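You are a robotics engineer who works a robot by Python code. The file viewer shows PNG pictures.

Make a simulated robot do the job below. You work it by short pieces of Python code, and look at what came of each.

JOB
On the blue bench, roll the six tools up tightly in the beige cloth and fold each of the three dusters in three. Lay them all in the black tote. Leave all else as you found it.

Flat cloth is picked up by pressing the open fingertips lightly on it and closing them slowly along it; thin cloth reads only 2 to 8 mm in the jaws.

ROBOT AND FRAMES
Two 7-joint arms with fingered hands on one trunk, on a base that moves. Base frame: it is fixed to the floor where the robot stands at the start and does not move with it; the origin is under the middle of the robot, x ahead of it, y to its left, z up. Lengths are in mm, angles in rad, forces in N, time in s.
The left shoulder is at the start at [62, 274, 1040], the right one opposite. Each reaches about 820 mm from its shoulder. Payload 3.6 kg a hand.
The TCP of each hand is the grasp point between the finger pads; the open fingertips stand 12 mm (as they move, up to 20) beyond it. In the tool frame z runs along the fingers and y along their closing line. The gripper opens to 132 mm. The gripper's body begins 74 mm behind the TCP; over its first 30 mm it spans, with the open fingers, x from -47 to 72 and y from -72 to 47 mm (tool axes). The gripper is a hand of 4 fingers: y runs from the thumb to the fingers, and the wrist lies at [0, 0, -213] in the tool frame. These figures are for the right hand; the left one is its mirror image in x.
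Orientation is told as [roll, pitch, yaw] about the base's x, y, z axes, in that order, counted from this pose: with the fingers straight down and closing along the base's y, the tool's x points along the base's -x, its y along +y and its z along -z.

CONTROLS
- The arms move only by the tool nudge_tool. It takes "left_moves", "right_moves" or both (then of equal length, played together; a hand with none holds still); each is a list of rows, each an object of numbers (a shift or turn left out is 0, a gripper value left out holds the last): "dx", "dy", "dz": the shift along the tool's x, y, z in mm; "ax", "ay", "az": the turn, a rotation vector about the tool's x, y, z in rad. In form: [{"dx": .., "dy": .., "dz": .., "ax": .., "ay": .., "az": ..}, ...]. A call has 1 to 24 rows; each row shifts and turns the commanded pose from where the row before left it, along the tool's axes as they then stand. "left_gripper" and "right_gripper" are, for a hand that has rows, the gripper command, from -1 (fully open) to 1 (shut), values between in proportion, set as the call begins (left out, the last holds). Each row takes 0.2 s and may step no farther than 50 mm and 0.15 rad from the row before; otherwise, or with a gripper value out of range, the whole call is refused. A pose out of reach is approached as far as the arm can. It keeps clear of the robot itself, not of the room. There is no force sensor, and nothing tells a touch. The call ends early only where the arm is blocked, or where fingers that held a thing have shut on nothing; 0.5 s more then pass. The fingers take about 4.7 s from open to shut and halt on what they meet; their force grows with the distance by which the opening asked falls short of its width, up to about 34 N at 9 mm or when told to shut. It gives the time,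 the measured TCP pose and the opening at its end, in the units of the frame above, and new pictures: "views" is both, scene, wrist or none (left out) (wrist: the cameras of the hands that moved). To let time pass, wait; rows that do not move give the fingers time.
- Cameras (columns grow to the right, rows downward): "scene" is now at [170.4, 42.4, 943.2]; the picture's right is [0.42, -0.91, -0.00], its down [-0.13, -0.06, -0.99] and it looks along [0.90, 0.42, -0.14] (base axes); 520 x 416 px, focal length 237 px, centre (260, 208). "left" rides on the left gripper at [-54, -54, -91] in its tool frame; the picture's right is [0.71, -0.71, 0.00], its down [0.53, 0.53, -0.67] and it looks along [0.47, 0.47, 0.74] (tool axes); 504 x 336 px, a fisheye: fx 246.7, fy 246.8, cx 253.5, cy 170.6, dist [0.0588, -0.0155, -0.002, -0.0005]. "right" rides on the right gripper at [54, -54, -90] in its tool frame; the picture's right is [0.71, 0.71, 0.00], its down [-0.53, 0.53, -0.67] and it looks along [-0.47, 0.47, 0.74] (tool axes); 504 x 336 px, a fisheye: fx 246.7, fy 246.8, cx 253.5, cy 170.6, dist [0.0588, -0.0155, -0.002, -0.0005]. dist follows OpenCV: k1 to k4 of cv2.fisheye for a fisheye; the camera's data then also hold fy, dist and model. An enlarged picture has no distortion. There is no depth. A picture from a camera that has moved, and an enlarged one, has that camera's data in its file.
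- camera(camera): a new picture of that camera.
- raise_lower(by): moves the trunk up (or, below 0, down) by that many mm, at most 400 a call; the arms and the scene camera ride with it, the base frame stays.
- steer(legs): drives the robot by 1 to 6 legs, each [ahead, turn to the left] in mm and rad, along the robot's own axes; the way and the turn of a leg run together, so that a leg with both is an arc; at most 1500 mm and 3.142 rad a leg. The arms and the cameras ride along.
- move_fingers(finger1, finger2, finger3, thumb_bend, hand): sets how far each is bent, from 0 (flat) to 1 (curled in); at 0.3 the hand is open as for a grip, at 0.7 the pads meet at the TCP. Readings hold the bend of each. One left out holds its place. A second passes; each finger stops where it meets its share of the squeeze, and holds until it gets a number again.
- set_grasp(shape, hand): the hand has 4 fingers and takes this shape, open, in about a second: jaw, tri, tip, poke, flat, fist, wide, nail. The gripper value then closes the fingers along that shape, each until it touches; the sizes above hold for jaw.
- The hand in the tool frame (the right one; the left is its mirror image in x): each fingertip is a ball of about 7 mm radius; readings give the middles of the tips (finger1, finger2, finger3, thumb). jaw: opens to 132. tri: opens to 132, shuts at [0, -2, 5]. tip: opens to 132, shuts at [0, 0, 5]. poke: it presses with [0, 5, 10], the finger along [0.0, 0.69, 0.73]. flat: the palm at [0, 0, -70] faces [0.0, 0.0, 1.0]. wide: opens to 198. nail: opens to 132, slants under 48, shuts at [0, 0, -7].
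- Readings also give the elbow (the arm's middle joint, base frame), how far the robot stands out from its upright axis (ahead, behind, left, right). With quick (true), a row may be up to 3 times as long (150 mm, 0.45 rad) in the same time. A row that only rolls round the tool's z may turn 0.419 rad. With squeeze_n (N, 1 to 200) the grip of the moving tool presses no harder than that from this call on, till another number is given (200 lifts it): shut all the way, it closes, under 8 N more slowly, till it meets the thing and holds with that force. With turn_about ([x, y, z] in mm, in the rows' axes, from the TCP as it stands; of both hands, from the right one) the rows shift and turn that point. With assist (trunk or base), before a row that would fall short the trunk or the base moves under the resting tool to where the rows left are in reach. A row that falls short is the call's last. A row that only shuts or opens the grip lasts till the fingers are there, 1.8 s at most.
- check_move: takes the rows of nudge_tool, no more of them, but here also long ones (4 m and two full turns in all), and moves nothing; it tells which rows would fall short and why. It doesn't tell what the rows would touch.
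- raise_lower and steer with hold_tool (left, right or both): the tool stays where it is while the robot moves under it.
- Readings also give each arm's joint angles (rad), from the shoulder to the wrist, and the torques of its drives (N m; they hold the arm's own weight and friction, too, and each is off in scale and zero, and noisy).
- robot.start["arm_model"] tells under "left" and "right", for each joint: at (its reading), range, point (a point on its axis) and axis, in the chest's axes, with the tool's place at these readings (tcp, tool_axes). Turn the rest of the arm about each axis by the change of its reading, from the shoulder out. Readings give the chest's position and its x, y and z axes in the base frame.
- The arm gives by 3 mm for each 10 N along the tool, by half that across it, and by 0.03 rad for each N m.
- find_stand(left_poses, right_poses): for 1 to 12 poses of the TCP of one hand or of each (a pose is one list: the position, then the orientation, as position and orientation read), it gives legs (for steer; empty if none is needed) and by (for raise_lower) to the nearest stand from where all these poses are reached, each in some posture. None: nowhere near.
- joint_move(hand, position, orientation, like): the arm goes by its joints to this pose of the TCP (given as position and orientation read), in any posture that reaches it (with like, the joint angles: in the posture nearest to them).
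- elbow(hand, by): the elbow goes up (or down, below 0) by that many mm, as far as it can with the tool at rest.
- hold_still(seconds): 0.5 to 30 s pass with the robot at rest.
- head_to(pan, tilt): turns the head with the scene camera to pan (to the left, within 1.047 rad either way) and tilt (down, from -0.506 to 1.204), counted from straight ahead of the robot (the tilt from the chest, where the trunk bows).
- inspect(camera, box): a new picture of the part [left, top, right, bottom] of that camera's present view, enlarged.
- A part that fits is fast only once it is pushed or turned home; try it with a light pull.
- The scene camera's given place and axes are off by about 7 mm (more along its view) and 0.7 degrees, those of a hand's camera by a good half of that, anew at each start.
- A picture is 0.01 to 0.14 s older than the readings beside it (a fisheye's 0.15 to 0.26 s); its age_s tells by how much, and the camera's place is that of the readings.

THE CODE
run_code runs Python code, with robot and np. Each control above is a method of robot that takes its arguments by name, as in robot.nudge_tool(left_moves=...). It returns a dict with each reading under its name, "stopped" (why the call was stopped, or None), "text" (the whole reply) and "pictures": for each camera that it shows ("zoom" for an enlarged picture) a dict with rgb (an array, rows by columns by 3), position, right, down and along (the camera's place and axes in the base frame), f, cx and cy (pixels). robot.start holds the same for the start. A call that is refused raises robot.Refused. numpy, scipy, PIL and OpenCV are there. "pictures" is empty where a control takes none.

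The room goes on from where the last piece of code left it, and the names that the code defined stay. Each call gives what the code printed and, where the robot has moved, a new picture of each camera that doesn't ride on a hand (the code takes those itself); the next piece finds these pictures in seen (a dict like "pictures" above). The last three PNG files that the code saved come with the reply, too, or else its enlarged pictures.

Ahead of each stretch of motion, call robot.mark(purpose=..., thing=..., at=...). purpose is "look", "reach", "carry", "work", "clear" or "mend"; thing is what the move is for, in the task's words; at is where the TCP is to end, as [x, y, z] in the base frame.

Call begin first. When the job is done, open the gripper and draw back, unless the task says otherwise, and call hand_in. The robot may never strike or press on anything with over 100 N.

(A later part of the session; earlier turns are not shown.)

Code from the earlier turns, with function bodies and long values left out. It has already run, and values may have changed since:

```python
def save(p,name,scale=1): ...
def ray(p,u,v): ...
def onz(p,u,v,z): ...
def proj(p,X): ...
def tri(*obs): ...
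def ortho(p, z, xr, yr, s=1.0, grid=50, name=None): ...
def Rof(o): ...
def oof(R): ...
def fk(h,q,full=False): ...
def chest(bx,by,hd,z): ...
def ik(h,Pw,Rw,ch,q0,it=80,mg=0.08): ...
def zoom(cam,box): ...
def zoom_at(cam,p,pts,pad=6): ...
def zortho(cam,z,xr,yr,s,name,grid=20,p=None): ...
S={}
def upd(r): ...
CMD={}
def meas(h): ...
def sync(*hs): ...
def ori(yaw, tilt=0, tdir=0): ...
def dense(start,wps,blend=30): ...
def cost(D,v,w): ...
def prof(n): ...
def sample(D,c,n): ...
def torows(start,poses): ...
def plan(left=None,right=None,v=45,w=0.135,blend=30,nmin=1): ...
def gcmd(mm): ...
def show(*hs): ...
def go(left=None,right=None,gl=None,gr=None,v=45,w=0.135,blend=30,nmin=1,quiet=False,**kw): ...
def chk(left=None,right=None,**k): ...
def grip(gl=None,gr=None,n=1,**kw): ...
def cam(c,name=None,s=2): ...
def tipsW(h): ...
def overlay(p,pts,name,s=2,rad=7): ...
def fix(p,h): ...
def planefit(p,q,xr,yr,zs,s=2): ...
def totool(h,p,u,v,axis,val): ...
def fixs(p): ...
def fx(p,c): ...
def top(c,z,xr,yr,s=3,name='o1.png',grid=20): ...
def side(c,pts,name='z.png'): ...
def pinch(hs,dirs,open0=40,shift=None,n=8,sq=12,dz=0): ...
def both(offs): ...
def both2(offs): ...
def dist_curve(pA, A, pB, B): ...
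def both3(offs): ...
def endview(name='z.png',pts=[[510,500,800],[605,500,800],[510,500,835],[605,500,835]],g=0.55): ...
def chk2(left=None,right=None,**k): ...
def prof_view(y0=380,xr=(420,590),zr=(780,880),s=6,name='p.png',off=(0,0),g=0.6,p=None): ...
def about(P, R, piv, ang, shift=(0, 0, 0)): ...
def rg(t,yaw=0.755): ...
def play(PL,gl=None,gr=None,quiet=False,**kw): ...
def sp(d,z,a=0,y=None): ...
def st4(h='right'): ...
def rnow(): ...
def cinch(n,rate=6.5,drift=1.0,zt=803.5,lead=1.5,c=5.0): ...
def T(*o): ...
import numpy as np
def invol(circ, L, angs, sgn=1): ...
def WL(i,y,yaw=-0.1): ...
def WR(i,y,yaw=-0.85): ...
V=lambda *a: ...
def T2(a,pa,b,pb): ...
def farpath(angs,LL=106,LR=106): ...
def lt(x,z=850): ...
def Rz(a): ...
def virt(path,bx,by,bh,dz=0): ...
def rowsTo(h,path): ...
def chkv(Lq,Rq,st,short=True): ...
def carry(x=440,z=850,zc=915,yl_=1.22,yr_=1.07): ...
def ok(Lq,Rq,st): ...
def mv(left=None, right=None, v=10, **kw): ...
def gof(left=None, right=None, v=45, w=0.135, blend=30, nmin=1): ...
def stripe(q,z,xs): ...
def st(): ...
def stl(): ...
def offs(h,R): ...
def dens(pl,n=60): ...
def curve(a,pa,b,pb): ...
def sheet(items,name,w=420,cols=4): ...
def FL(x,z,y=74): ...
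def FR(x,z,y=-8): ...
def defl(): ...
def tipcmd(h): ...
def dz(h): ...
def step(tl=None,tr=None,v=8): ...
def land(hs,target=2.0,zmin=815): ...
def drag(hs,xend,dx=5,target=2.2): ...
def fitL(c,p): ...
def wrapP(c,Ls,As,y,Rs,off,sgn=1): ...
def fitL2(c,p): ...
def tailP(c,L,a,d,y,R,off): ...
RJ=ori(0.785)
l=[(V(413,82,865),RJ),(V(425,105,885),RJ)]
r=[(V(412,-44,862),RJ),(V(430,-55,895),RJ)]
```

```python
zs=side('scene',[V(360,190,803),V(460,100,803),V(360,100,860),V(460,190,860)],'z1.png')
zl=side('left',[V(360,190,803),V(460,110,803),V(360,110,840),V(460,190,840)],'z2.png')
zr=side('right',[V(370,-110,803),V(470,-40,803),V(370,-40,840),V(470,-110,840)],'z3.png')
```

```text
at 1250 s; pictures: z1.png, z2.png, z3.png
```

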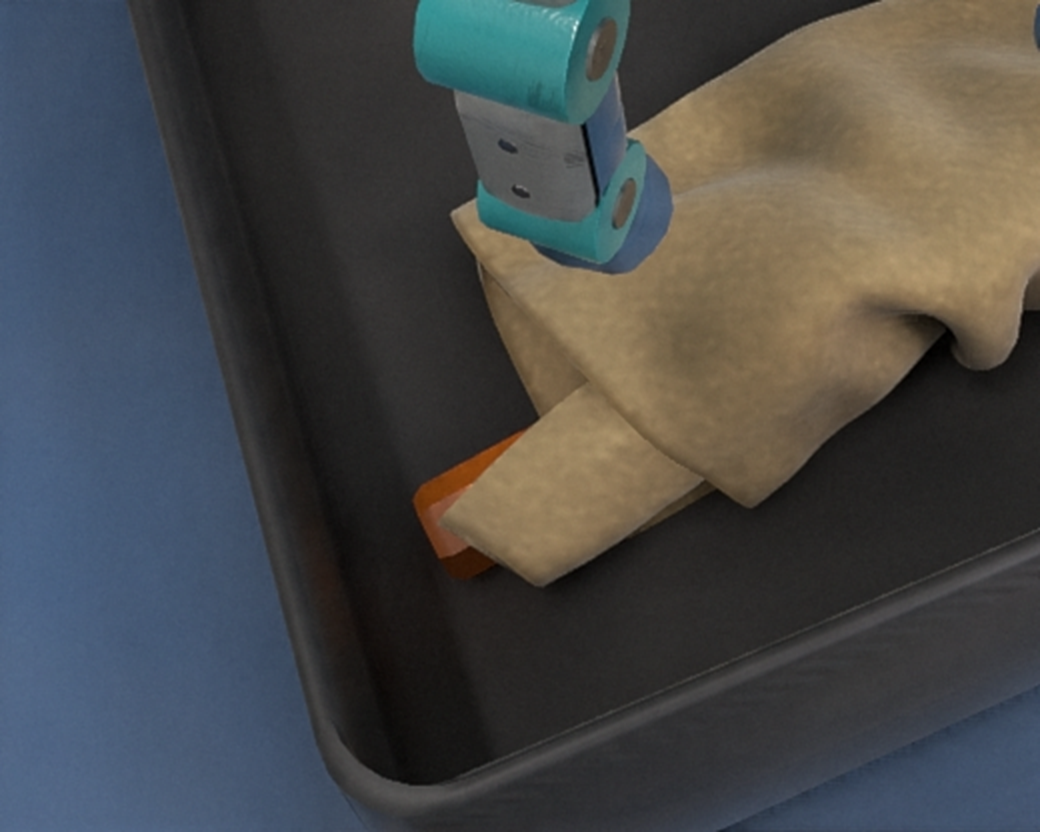

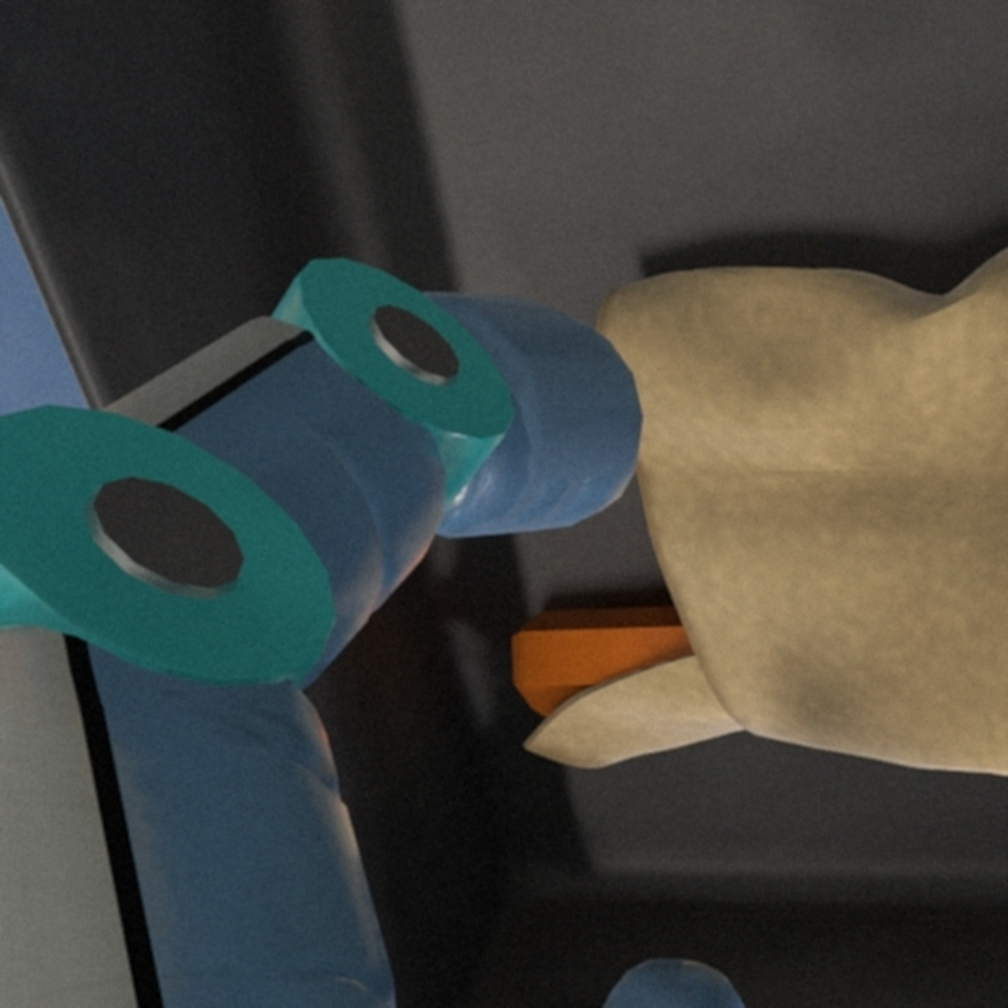

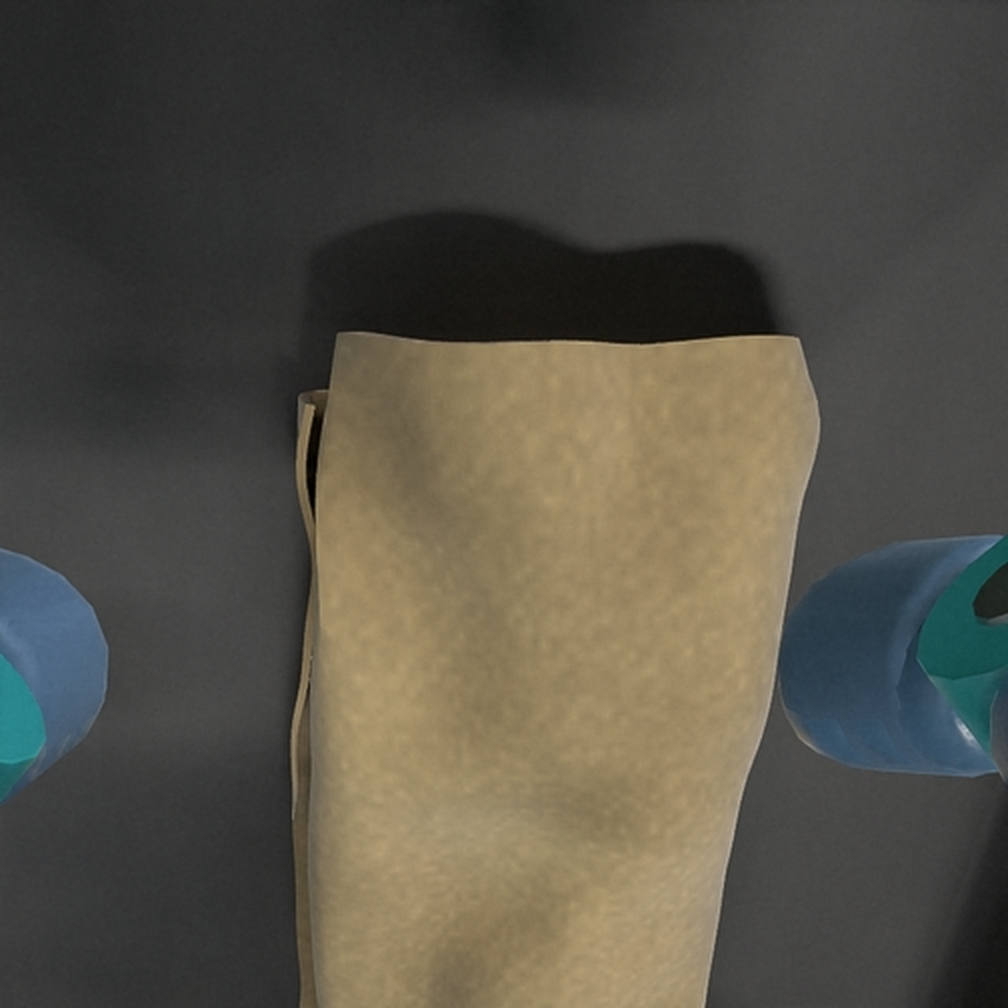

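```python
print('flap corner',T2(zs,(440,523),zl,(524,745)))
print('handle end',T2(zs,(413,499),zl,(514,665)),T2(zs,(420,518),zl,(515,687)),T2(zs,(418,488),zl,(513,635)),T2(zs,(440,557),zl,(540,714)))
print('cloth edge');curve(zs,[(452,214),(520,300),(587,380),(680,462)],zl,[(610,298),(598,330),(640,450),(665,570),(693,655),(745,730)])
for p,n in (((255,480),'rim out'),((290,470),'rim in'),((335,480),'wall foot'),((428,490),'shadow')):
    sc=1040/zs['rgb'].shape[1]; print(n,[onz(zs,p[0]/sc,p[1]/sc,z).round(0).tolist() for z in (803,858)])
print('rim');curve(zs,[(178,190),(200,280)],zl,[(0,185),(50,310),(95,410)])
print(robot.start['text'][:0])
```

```text
flap corner (array([385.4, 169.2, 820.8]), [1.9, 1.9])
handle end (array([394.3, 171.1, 813.2]), [1.3, 1.3]) (array([390.7, 171.3, 813.7]), [1.6, 1.6]) (array([397.4, 170.5, 810.4]), [2.0, 2.0]) (array([384.5, 170.1, 811.4]), [1.1, 1.1])
cloth edge
(452, 214) [435.7 148.2 820.1] [0.0, 0.0] [624. 403.]
(520, 300) [411.9 144.5 825.7] [0.0, 0.0] [676. 602.]
(587, 380) [395.4 140.1 823.9] [0.1, 0.1] [725. 701.]
(680, 462) [382.5 135.6 814.5] [4.5, 4.5] [745. 730.]
rim out [[413.0, 192.0, 803.0], [382.0, 186.0, 858.0]]
rim in [[412.0, 186.0, 803.0], [381.0, 182.0, 858.0]]
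wall foot [[407.0, 180.0, 803.0], [377.0, 177.0, 858.0]]
shadow [[399.0, 167.0, 803.0], [371.0, 167.0, 858.0]]
rim
(178, 190) [443.8 190.4 844.6] [5.2, 5.2] [ 95. 410.]
(200, 280) [437.8 195.1 832.4] [8.4, 8.4] [ 95. 410.]
at 1250 s; pictures: none, as the robot has not moved
```

```python
robot.mark(purpose='mend',thing='orange screwdriver',at=[441,101,826])
upd(robot.move_fingers(finger1=0.0,finger2=0.2,finger3=1.0,thumb_bend=0.0,hand='left'))
RP=ori(0.6)
gof([(V(441,96,872),RP)],None,v=15)
upd(robot.hold_still(seconds=0.5))
print(S['left_bend'],np.round(S['left_fingertips'],1)); print(tipsW('left').round(1))
zs=side('scene',[V(360,190,803),V(460,100,803),V(360,100,890),V(460,190,890)],'z1.png')
```

```text
[0.1, 0.21, 0.88, 0.0] [[-92.    0.   -8.1]
 [ -0.5  82.4  -0.3]
 [ -9.6   0.5 -21.8]
 [ -0.4 -96.8 -12.3]]
[[517.3 148.2 881.6]
 [395.3 164.9 873.8]
 [448.8 102.2 895.1]
 [495.9  16.6 885.4]]
at 1252 s; pictures: scene, z1.png
```

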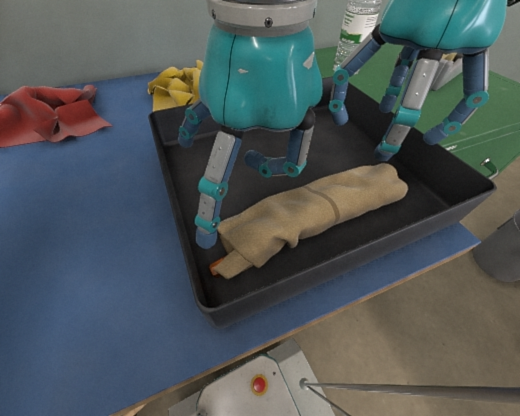

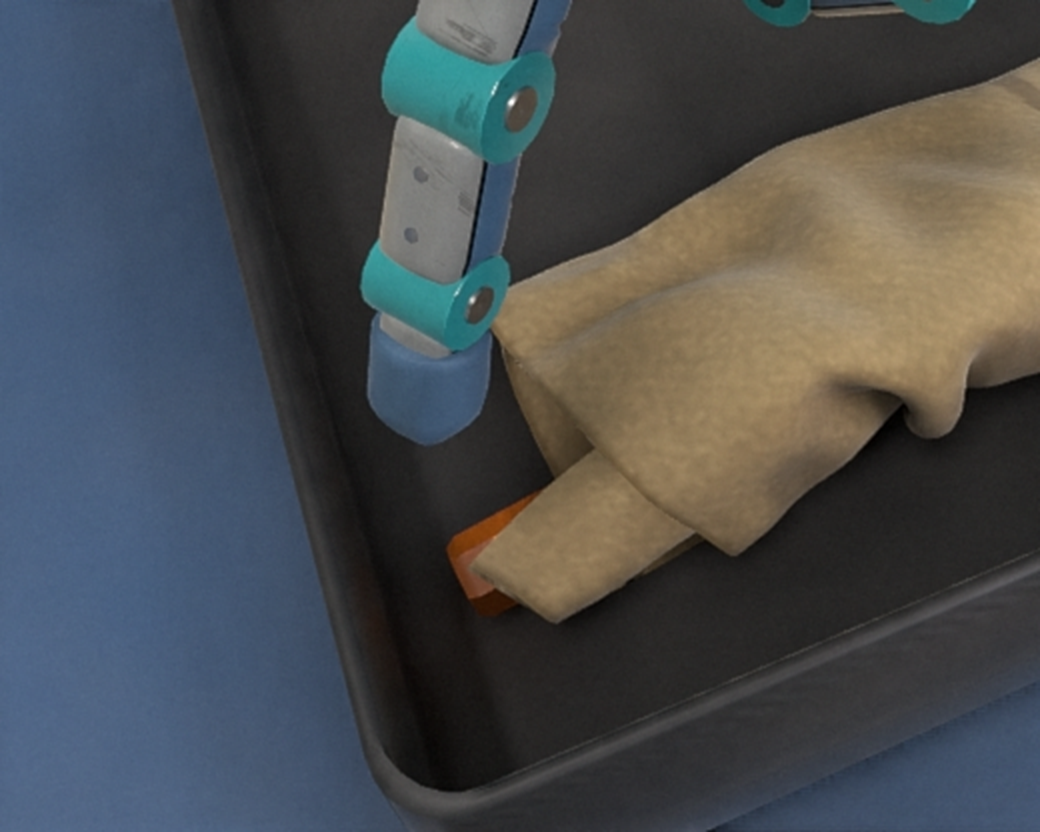

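```python
sc=1040/zs['rgb'].shape[1]
print('tip',onz(zs,428/sc,392/sc,873).round(1),'edge',onz(zs,368/sc,392/sc,873).round(1),onz(zs,489/sc,385/sc,873).round(1),'joint',onz(zs,361/sc,285/sc,892).round(1))
print('handle',onz(zs,447/sc,548/sc,812).round(1),onz(zs,465/sc,585/sc,814).round(1),onz(zs,478/sc,612/sc,811).round(1))
print('rim in',onz(zs,335/sc,520/sc,858).round(1),'foot',onz(zs,378/sc,520/sc,806).round(1))
im=zs['rgb'].astype(float).mean(2); row=im[int(520/sc)-3:int(520/sc)+4].mean(0); print([(int(i*sc),int(row[i])) for i in range(int(290/sc),int(470/sc),3)])
```

```text
tip [387.1 164.4 873. ] edge [390.8 172.1 873. ] [384.5 156.2 873. ] joint [394.5 167.8 892. ]
handle [394.3 169.8 812. ] [385.4 169.1 814. ] [381.2 168.7 811. ]
rim in [382.1 182.7 858. ] foot [408.2 179.7 806. ]
[(290, 78), (296, 78), (302, 71), (308, 54), (314, 58), (320, 46), (326, 38), (332, 33), (338, 30), (344, 25), (350, 22), (356, 24), (362, 18), (368, 18), (374, 23), (380, 24), (386, 26), (392, 27), (398, 30), (404, 29), (410, 31), (416, 31), (422, 30), (428, 32), (434, 33), (440, 35), (446, 38), (452, 38), (458, 40), (464, 38)]
at 1252 s; pictures: none, as the robot has not moved
```

```python
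offT=np.array(S['left_fingertips'][1]); eo=meas('left')[0]-CMD['left'][0]; print(eo)
def tp(x,y,z): return (V(x,y,z)-RP@offT-np.array([0.5,0.3,0.8]),RP)
gof([tp(394.5,171.5,850),tp(394.5,172,828)],None,v=15,blend=4); print(tipsW('left')[1].round(1),(meas('left')[0]-CMD['left'][0]).round(1))
gof([tp(394.5,172,821)],None,v=4); print(tipsW('left')[1].round(1),(meas('left')[0]-CMD['left'][0]).round(1))
zs=side('scene',[V(360,190,803),V(460,100,803),V(360,100,860),V(460,190,860)],'z1.png')
zl=side('left',[V(360,190,803),V(430,130,803),V(360,130,840),V(430,190,840)],'z2.png')
```

```text
[0.2 0.5 1.3]
[392.8 171.9 829. ] [-0.2 -0.1  1.6]
[393.  172.5 822. ] [0.1 0.6 1.6]
at 1256 s; pictures: scene, z1.png, z2.png
```

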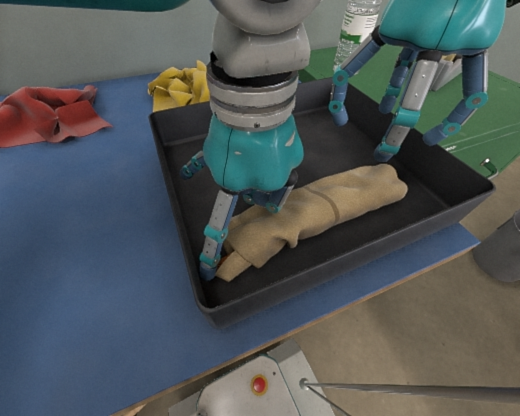

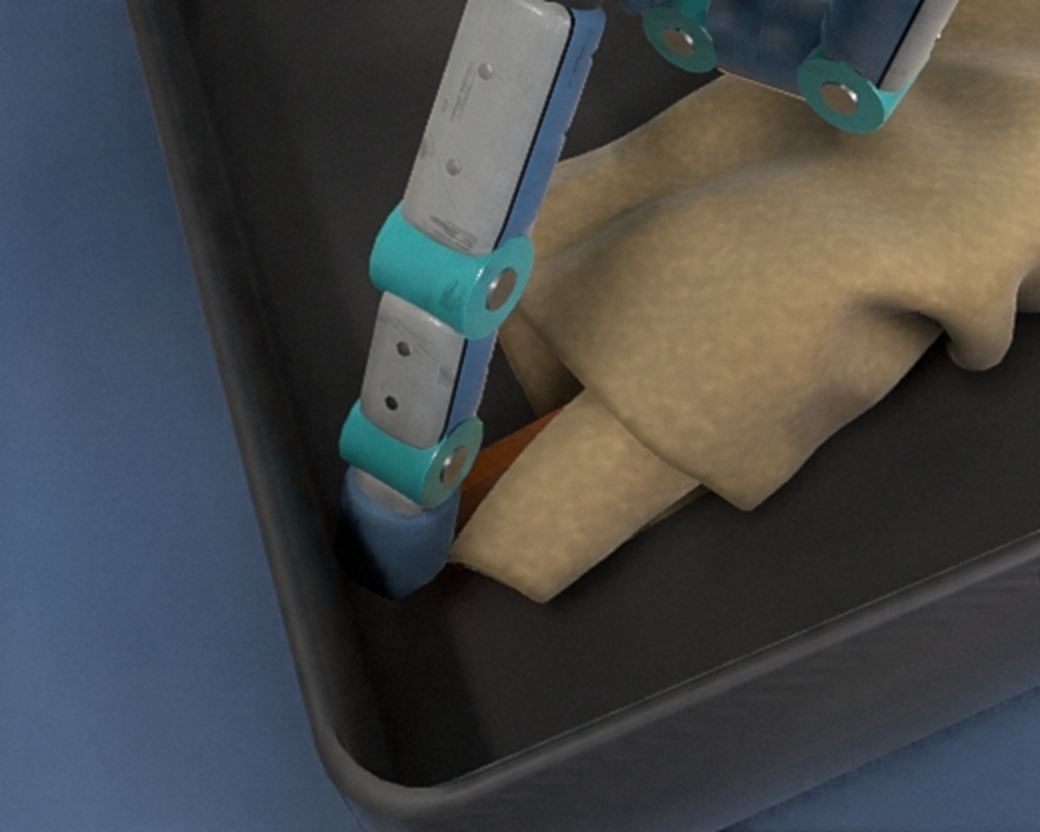

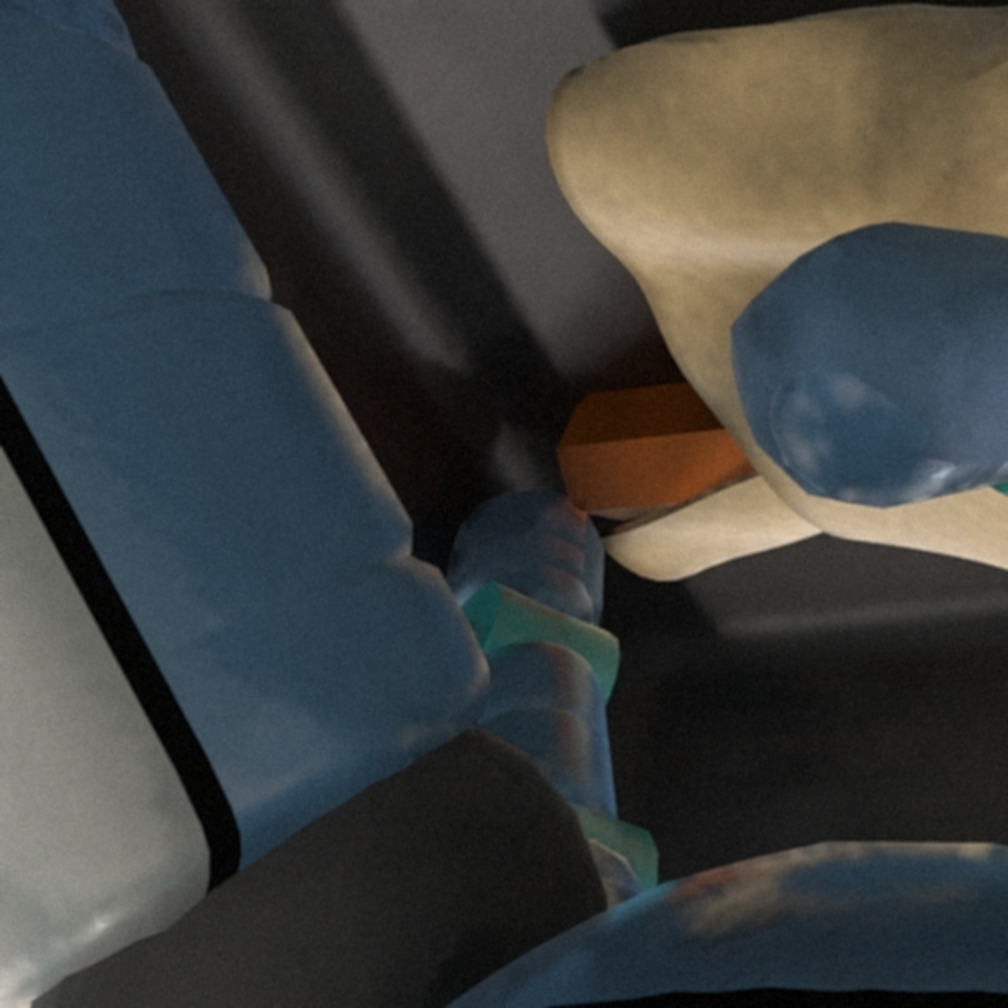

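```python
gof([tp(397,171.5,818),tp(398,166,815),tp(399,152,814)],None,v=4,blend=2); print(tipsW('left')[1].round(1),(meas('left')[0]-CMD['left'][0]).round(1))
zs=side('scene',[V(360,190,803),V(460,100,803),V(360,100,860),V(460,190,860)],'z1.png')
zl=side('left',[V(360,180,803),V(430,120,803),V(360,120,840),V(430,180,840)],'z2.png')
zr=side('right',[V(370,-110,803),V(470,-40,803),V(370,-40,840),V(470,-110,840)],'z3.png')
```

```text
[397.8 154.8 814.8] [0.2 0.7 0.9]
at 1258 s; pictures: scene, z1.png, z2.png, z3.png
```

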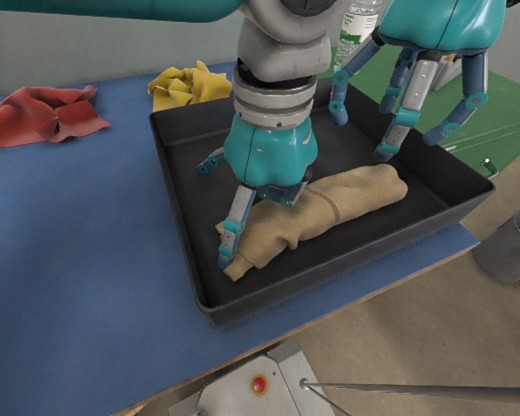

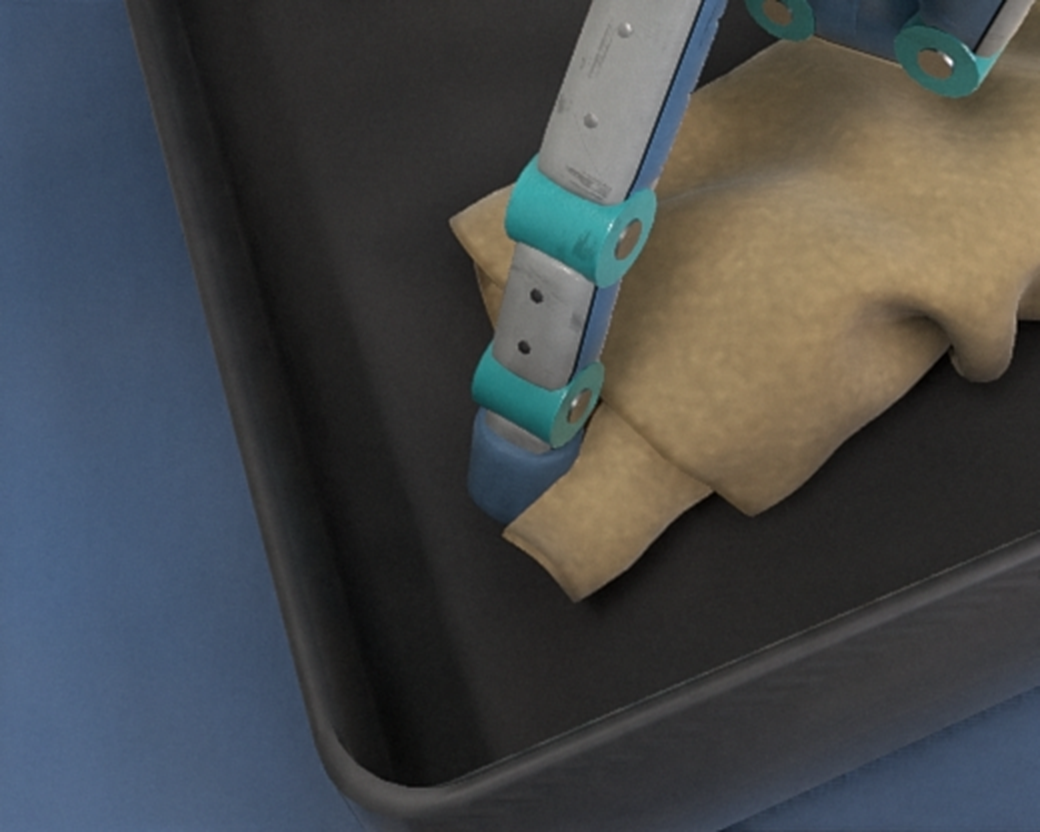

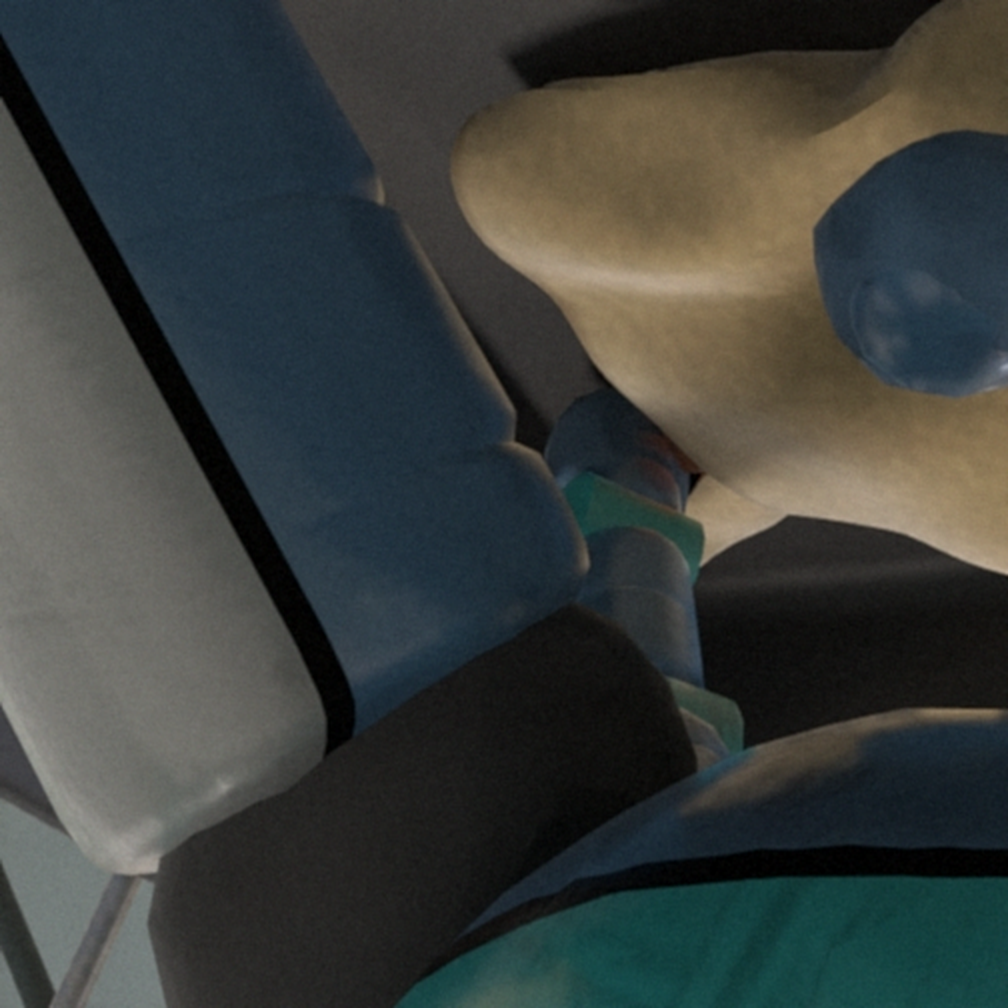

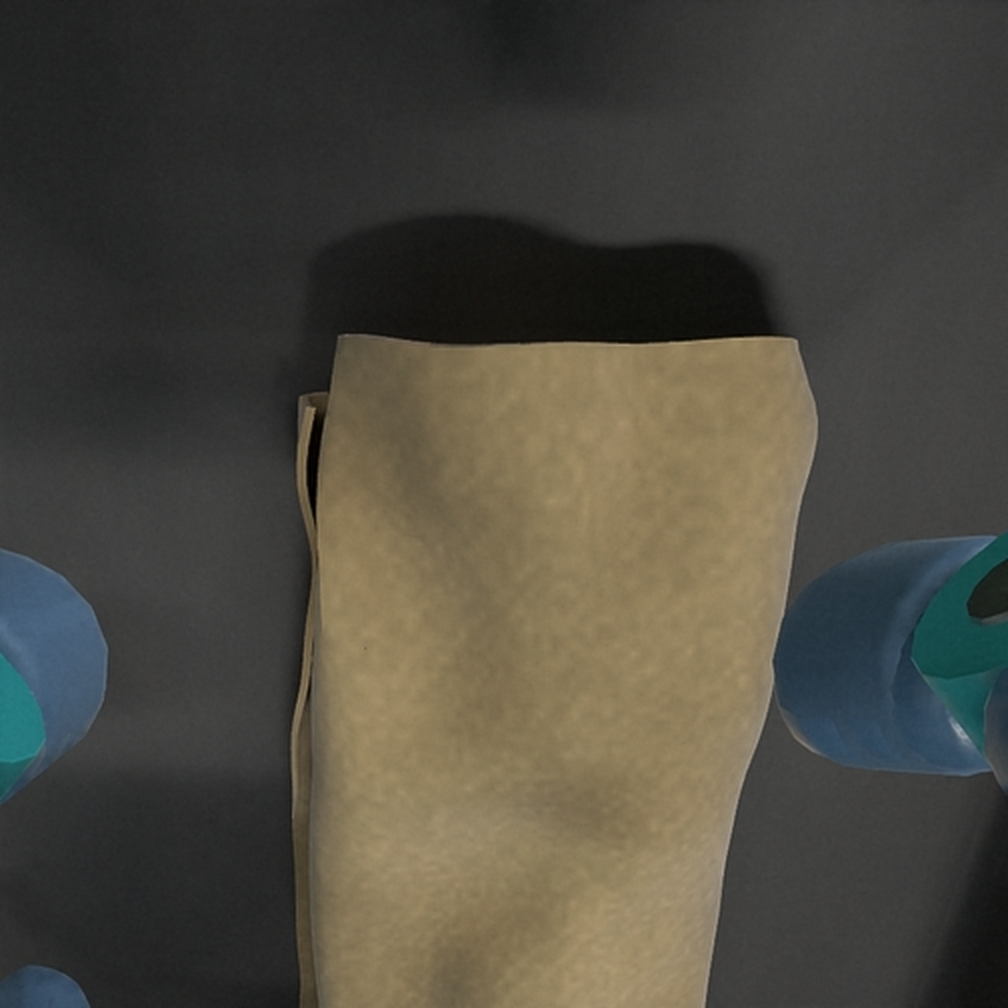

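```python
P_=CMD['left'][0].copy()
gof([(P_+V(-5,1,5),RP)],None,v=8)
upd(robot.move_fingers(finger2=0.32,hand='left')); print(tipsW('left')[1].round(1),S['left_bend'])
gof([(P_+V(-13,2,5.5),RP)],None,v=8)
upd(robot.move_fingers(finger2=0.41,hand='left')); print(tipsW('left')[1].round(1),S['left_bend'])
upd(robot.hold_still(seconds=0.5)); print(tipsW('left')[1].round(1),S['left_bend'])
zs=side('scene',[V(360,190,803),V(460,100,803),V(360,100,860),V(460,190,860)],'z1.png')
zr=side('right',[V(370,-110,803),V(470,-40,803),V(370,-40,840),V(470,-110,840)],'z3.png')
```

```text
[398.7 144.1 813.5] [0.02, 0.31, 1.0, 0.0]
[396.8 137.7 813.6] [0.02, 0.36, 1.0, 0.0]
[400.6 131.8 814.2] [0.02, 0.4, 1.0, 0.0]
at 1264 s; pictures: scene, z1.png, z3.png
```

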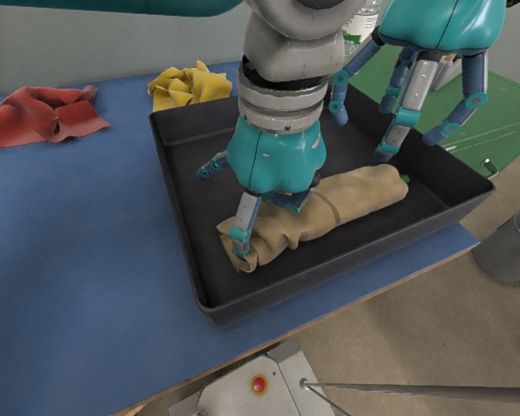

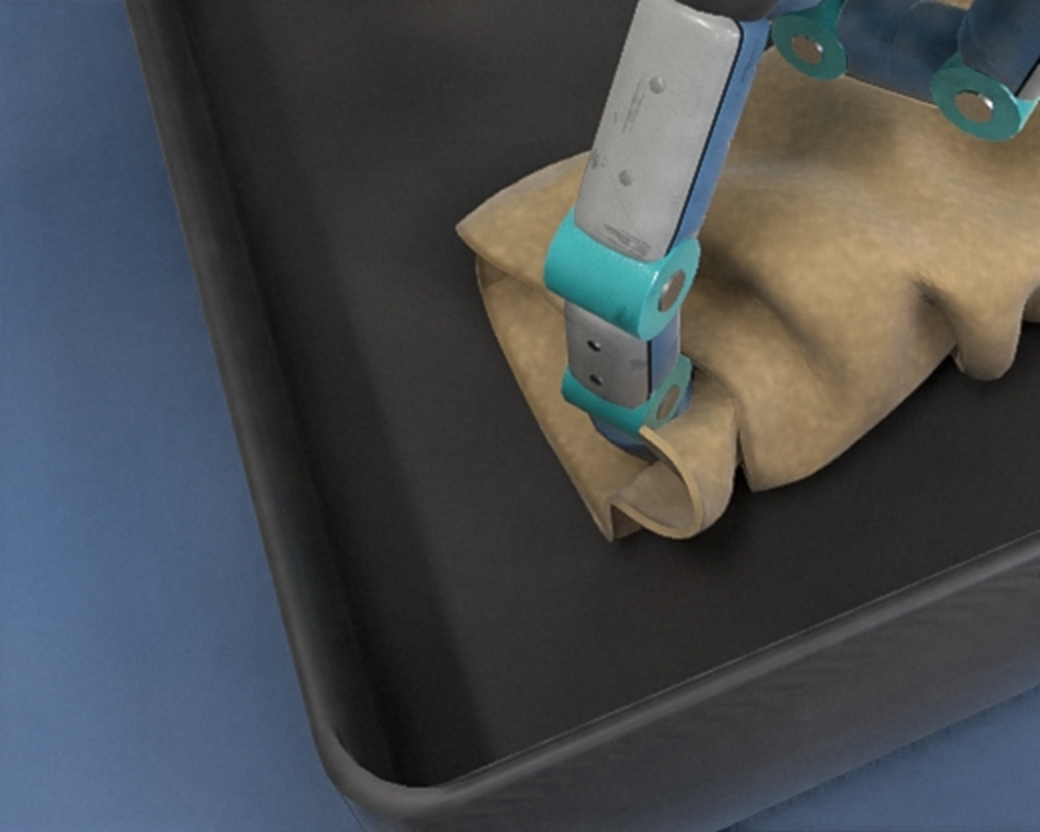

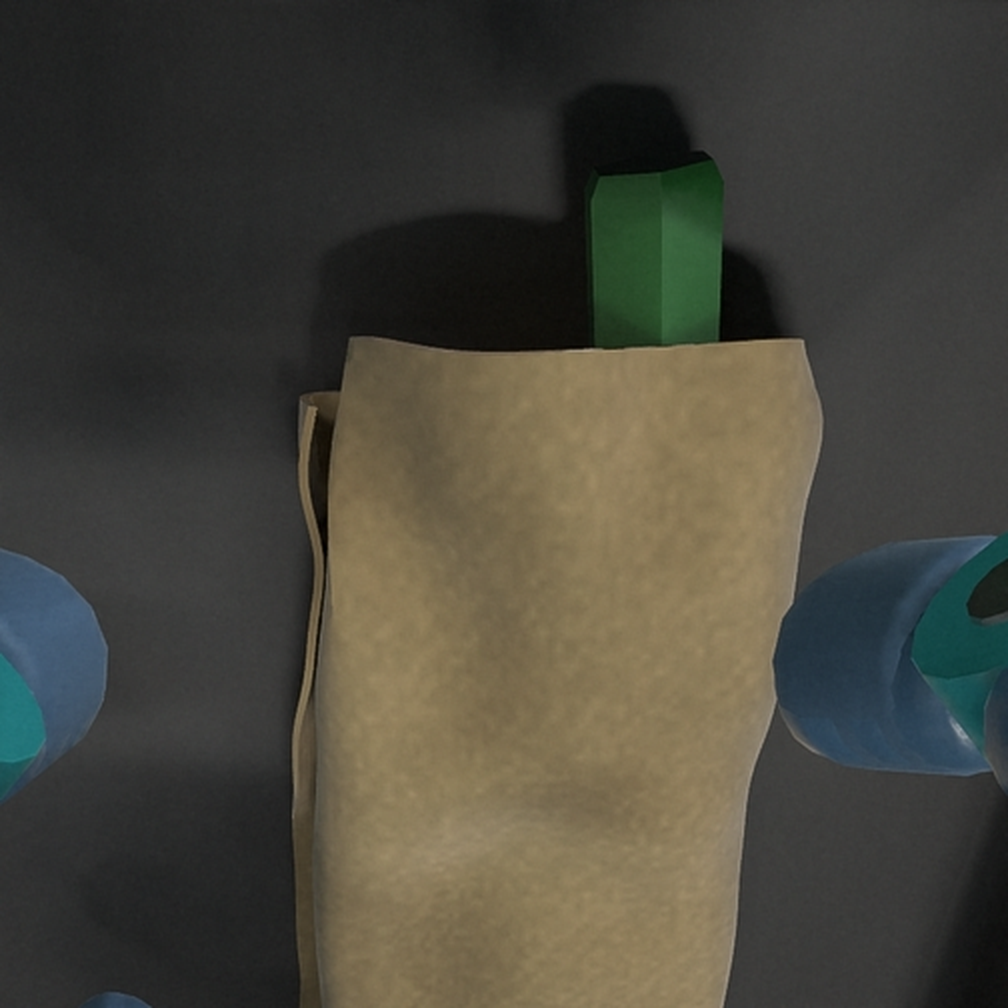

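```python
zs=side('scene',[V(370,-135,803),V(470,-60,803),V(370,-60,850),V(470,-135,850)],'z1.png')
top('right',814,(360,480),(-150,-30),6,'o3.png')
```

```text
at 1264 s; pictures: z1.png, o3.png
```

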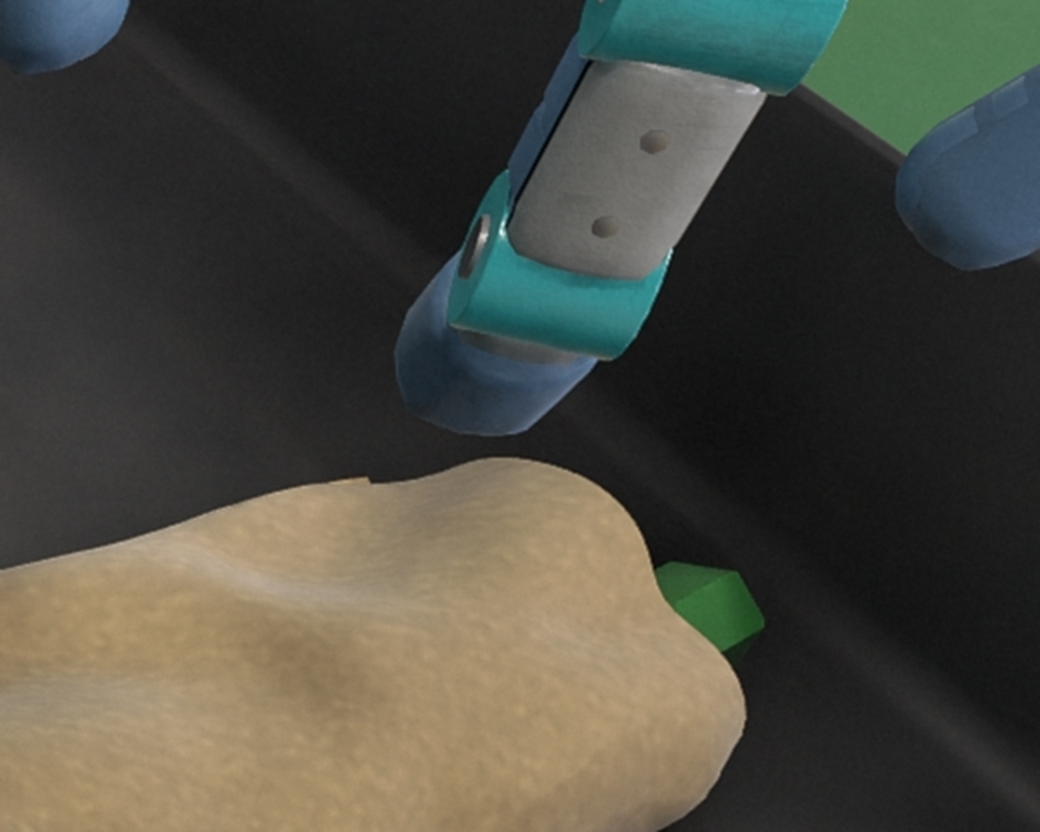

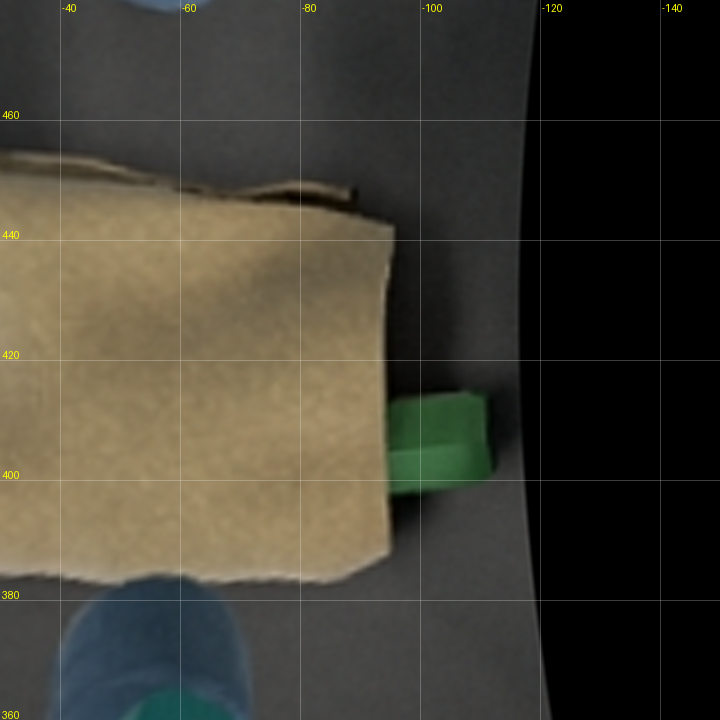

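```python
robot.mark(purpose='mend',thing='green screwdriver',at=[446,-50,817])
upd(robot.move_fingers(thumb_bend=0.27,hand='left'))
upd(robot.move_fingers(finger1=0.27,finger2=1.0,finger3=0.36,thumb_bend=0.3,hand='right'))
RQ=ori(0.97)
gof(None,[(V(450,-58,872),RQ)],v=15)
upd(robot.hold_still(seconds=0.5))
print(S['right_bend'],np.round(S['right_fingertips'],1)); print(tipsW('right').round(1)); print(tipsW('left').round(1))
zr=side('right',[V(370,-140,803),V(450,-80,803),V(370,-80,870),V(450,-140,870)],'z3.png')
top('right',814,(360,480),(-150,-30),6,'o3.png')
```

```text
[0.28, 0.95, 0.36, 0.3] [[ 75.4   0.5   4.1]
 [ -0.6 -11.9 -33.1]
 [-63.   -0.7   5.4]
 [ -0.1 -77.2   3.6]]
[[ 407.7 -118.1  867.6]
 [ 461.   -62.5  904.8]
 [ 487.3   -4.8  866.3]
 [ 514.5 -100.1  868.3]]
[[512.9 141.2 830.6]
 [400.6 131.8 814.2]
 [446.   94.4 858.6]
 [476.7  20.4 815.8]]
at 1268 s; pictures: scene, z3.png, o3.png
```

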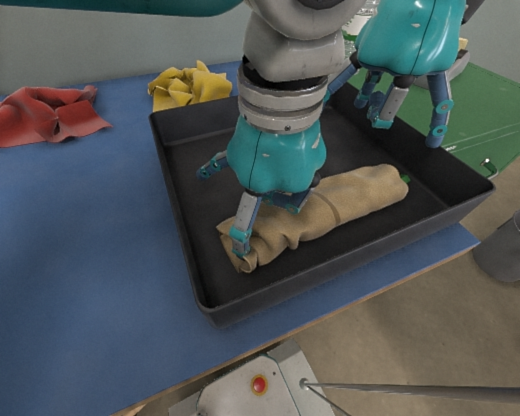

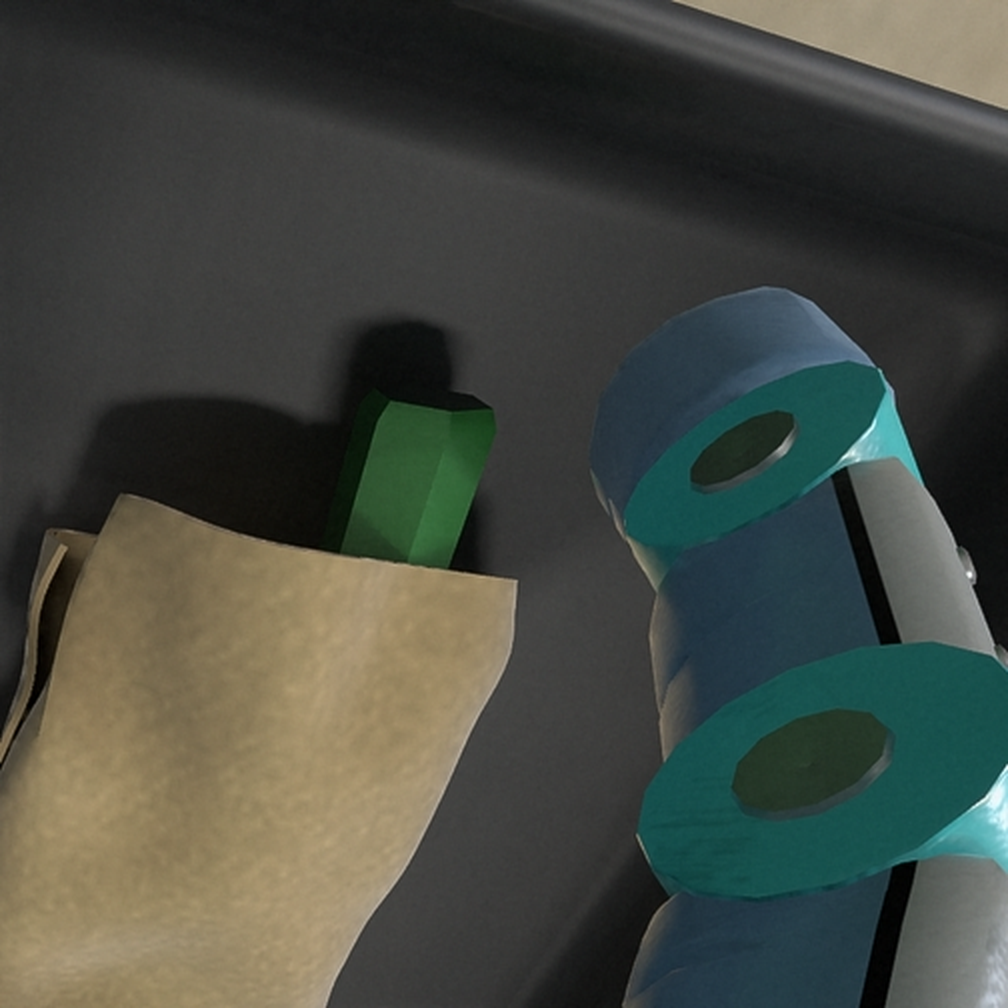

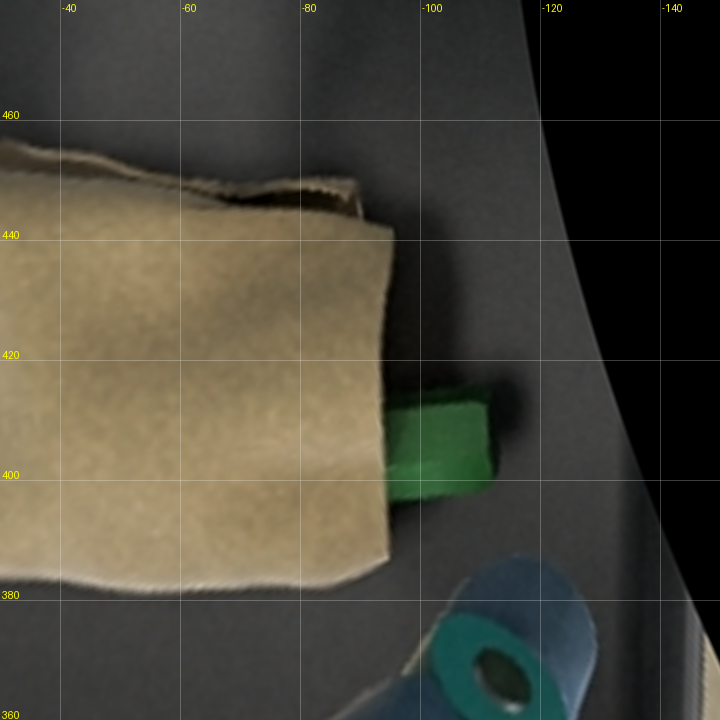

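```python
upd(robot.move_fingers(finger3=0.44,hand='right'))
offG=np.array(S['right_fingertips'][0]); eo2=meas('right')[0]-CMD['right'][0]; print(eo2)
def tg(x,y,z): return (V(x,y,z)-RQ@offG-eo2,RQ)
gof(None,[tg(407,-123,850),tg(407,-123,815)],v=12,blend=4); print(tipsW('right').round(1))
gof(None,[tg(407,-107,814.5)],v=4); print(tipsW('right')[0].round(1),tipsW('left')[1].round(1),S['left_bend'],S['right_bend'])
zr=side('right',[V(370,-130,803),V(450,-70,803),V(370,-70,840),V(450,-130,840)],'z3.png')
zs=side('scene',[V(360,190,803),V(460,-120,803),V(360,-120,860),V(460,190,860)],'z1.png')
```

```text
[ 0.8  1.6 -0.3]
[[ 407.3 -122.8  815.2]
 [ 464.2  -69.6  858. ]
 [ 478.7  -20.2  814.7]
 [ 512.9 -102.9  816. ]]
[ 409.7 -103.8  813.5] [402.5 127.1 813.6] [0.02, 0.43, 1.0, 0.3] [0.3, 1.0, 0.44, 0.3]
at 1273 s; pictures: scene, z3.png, z1.png
```

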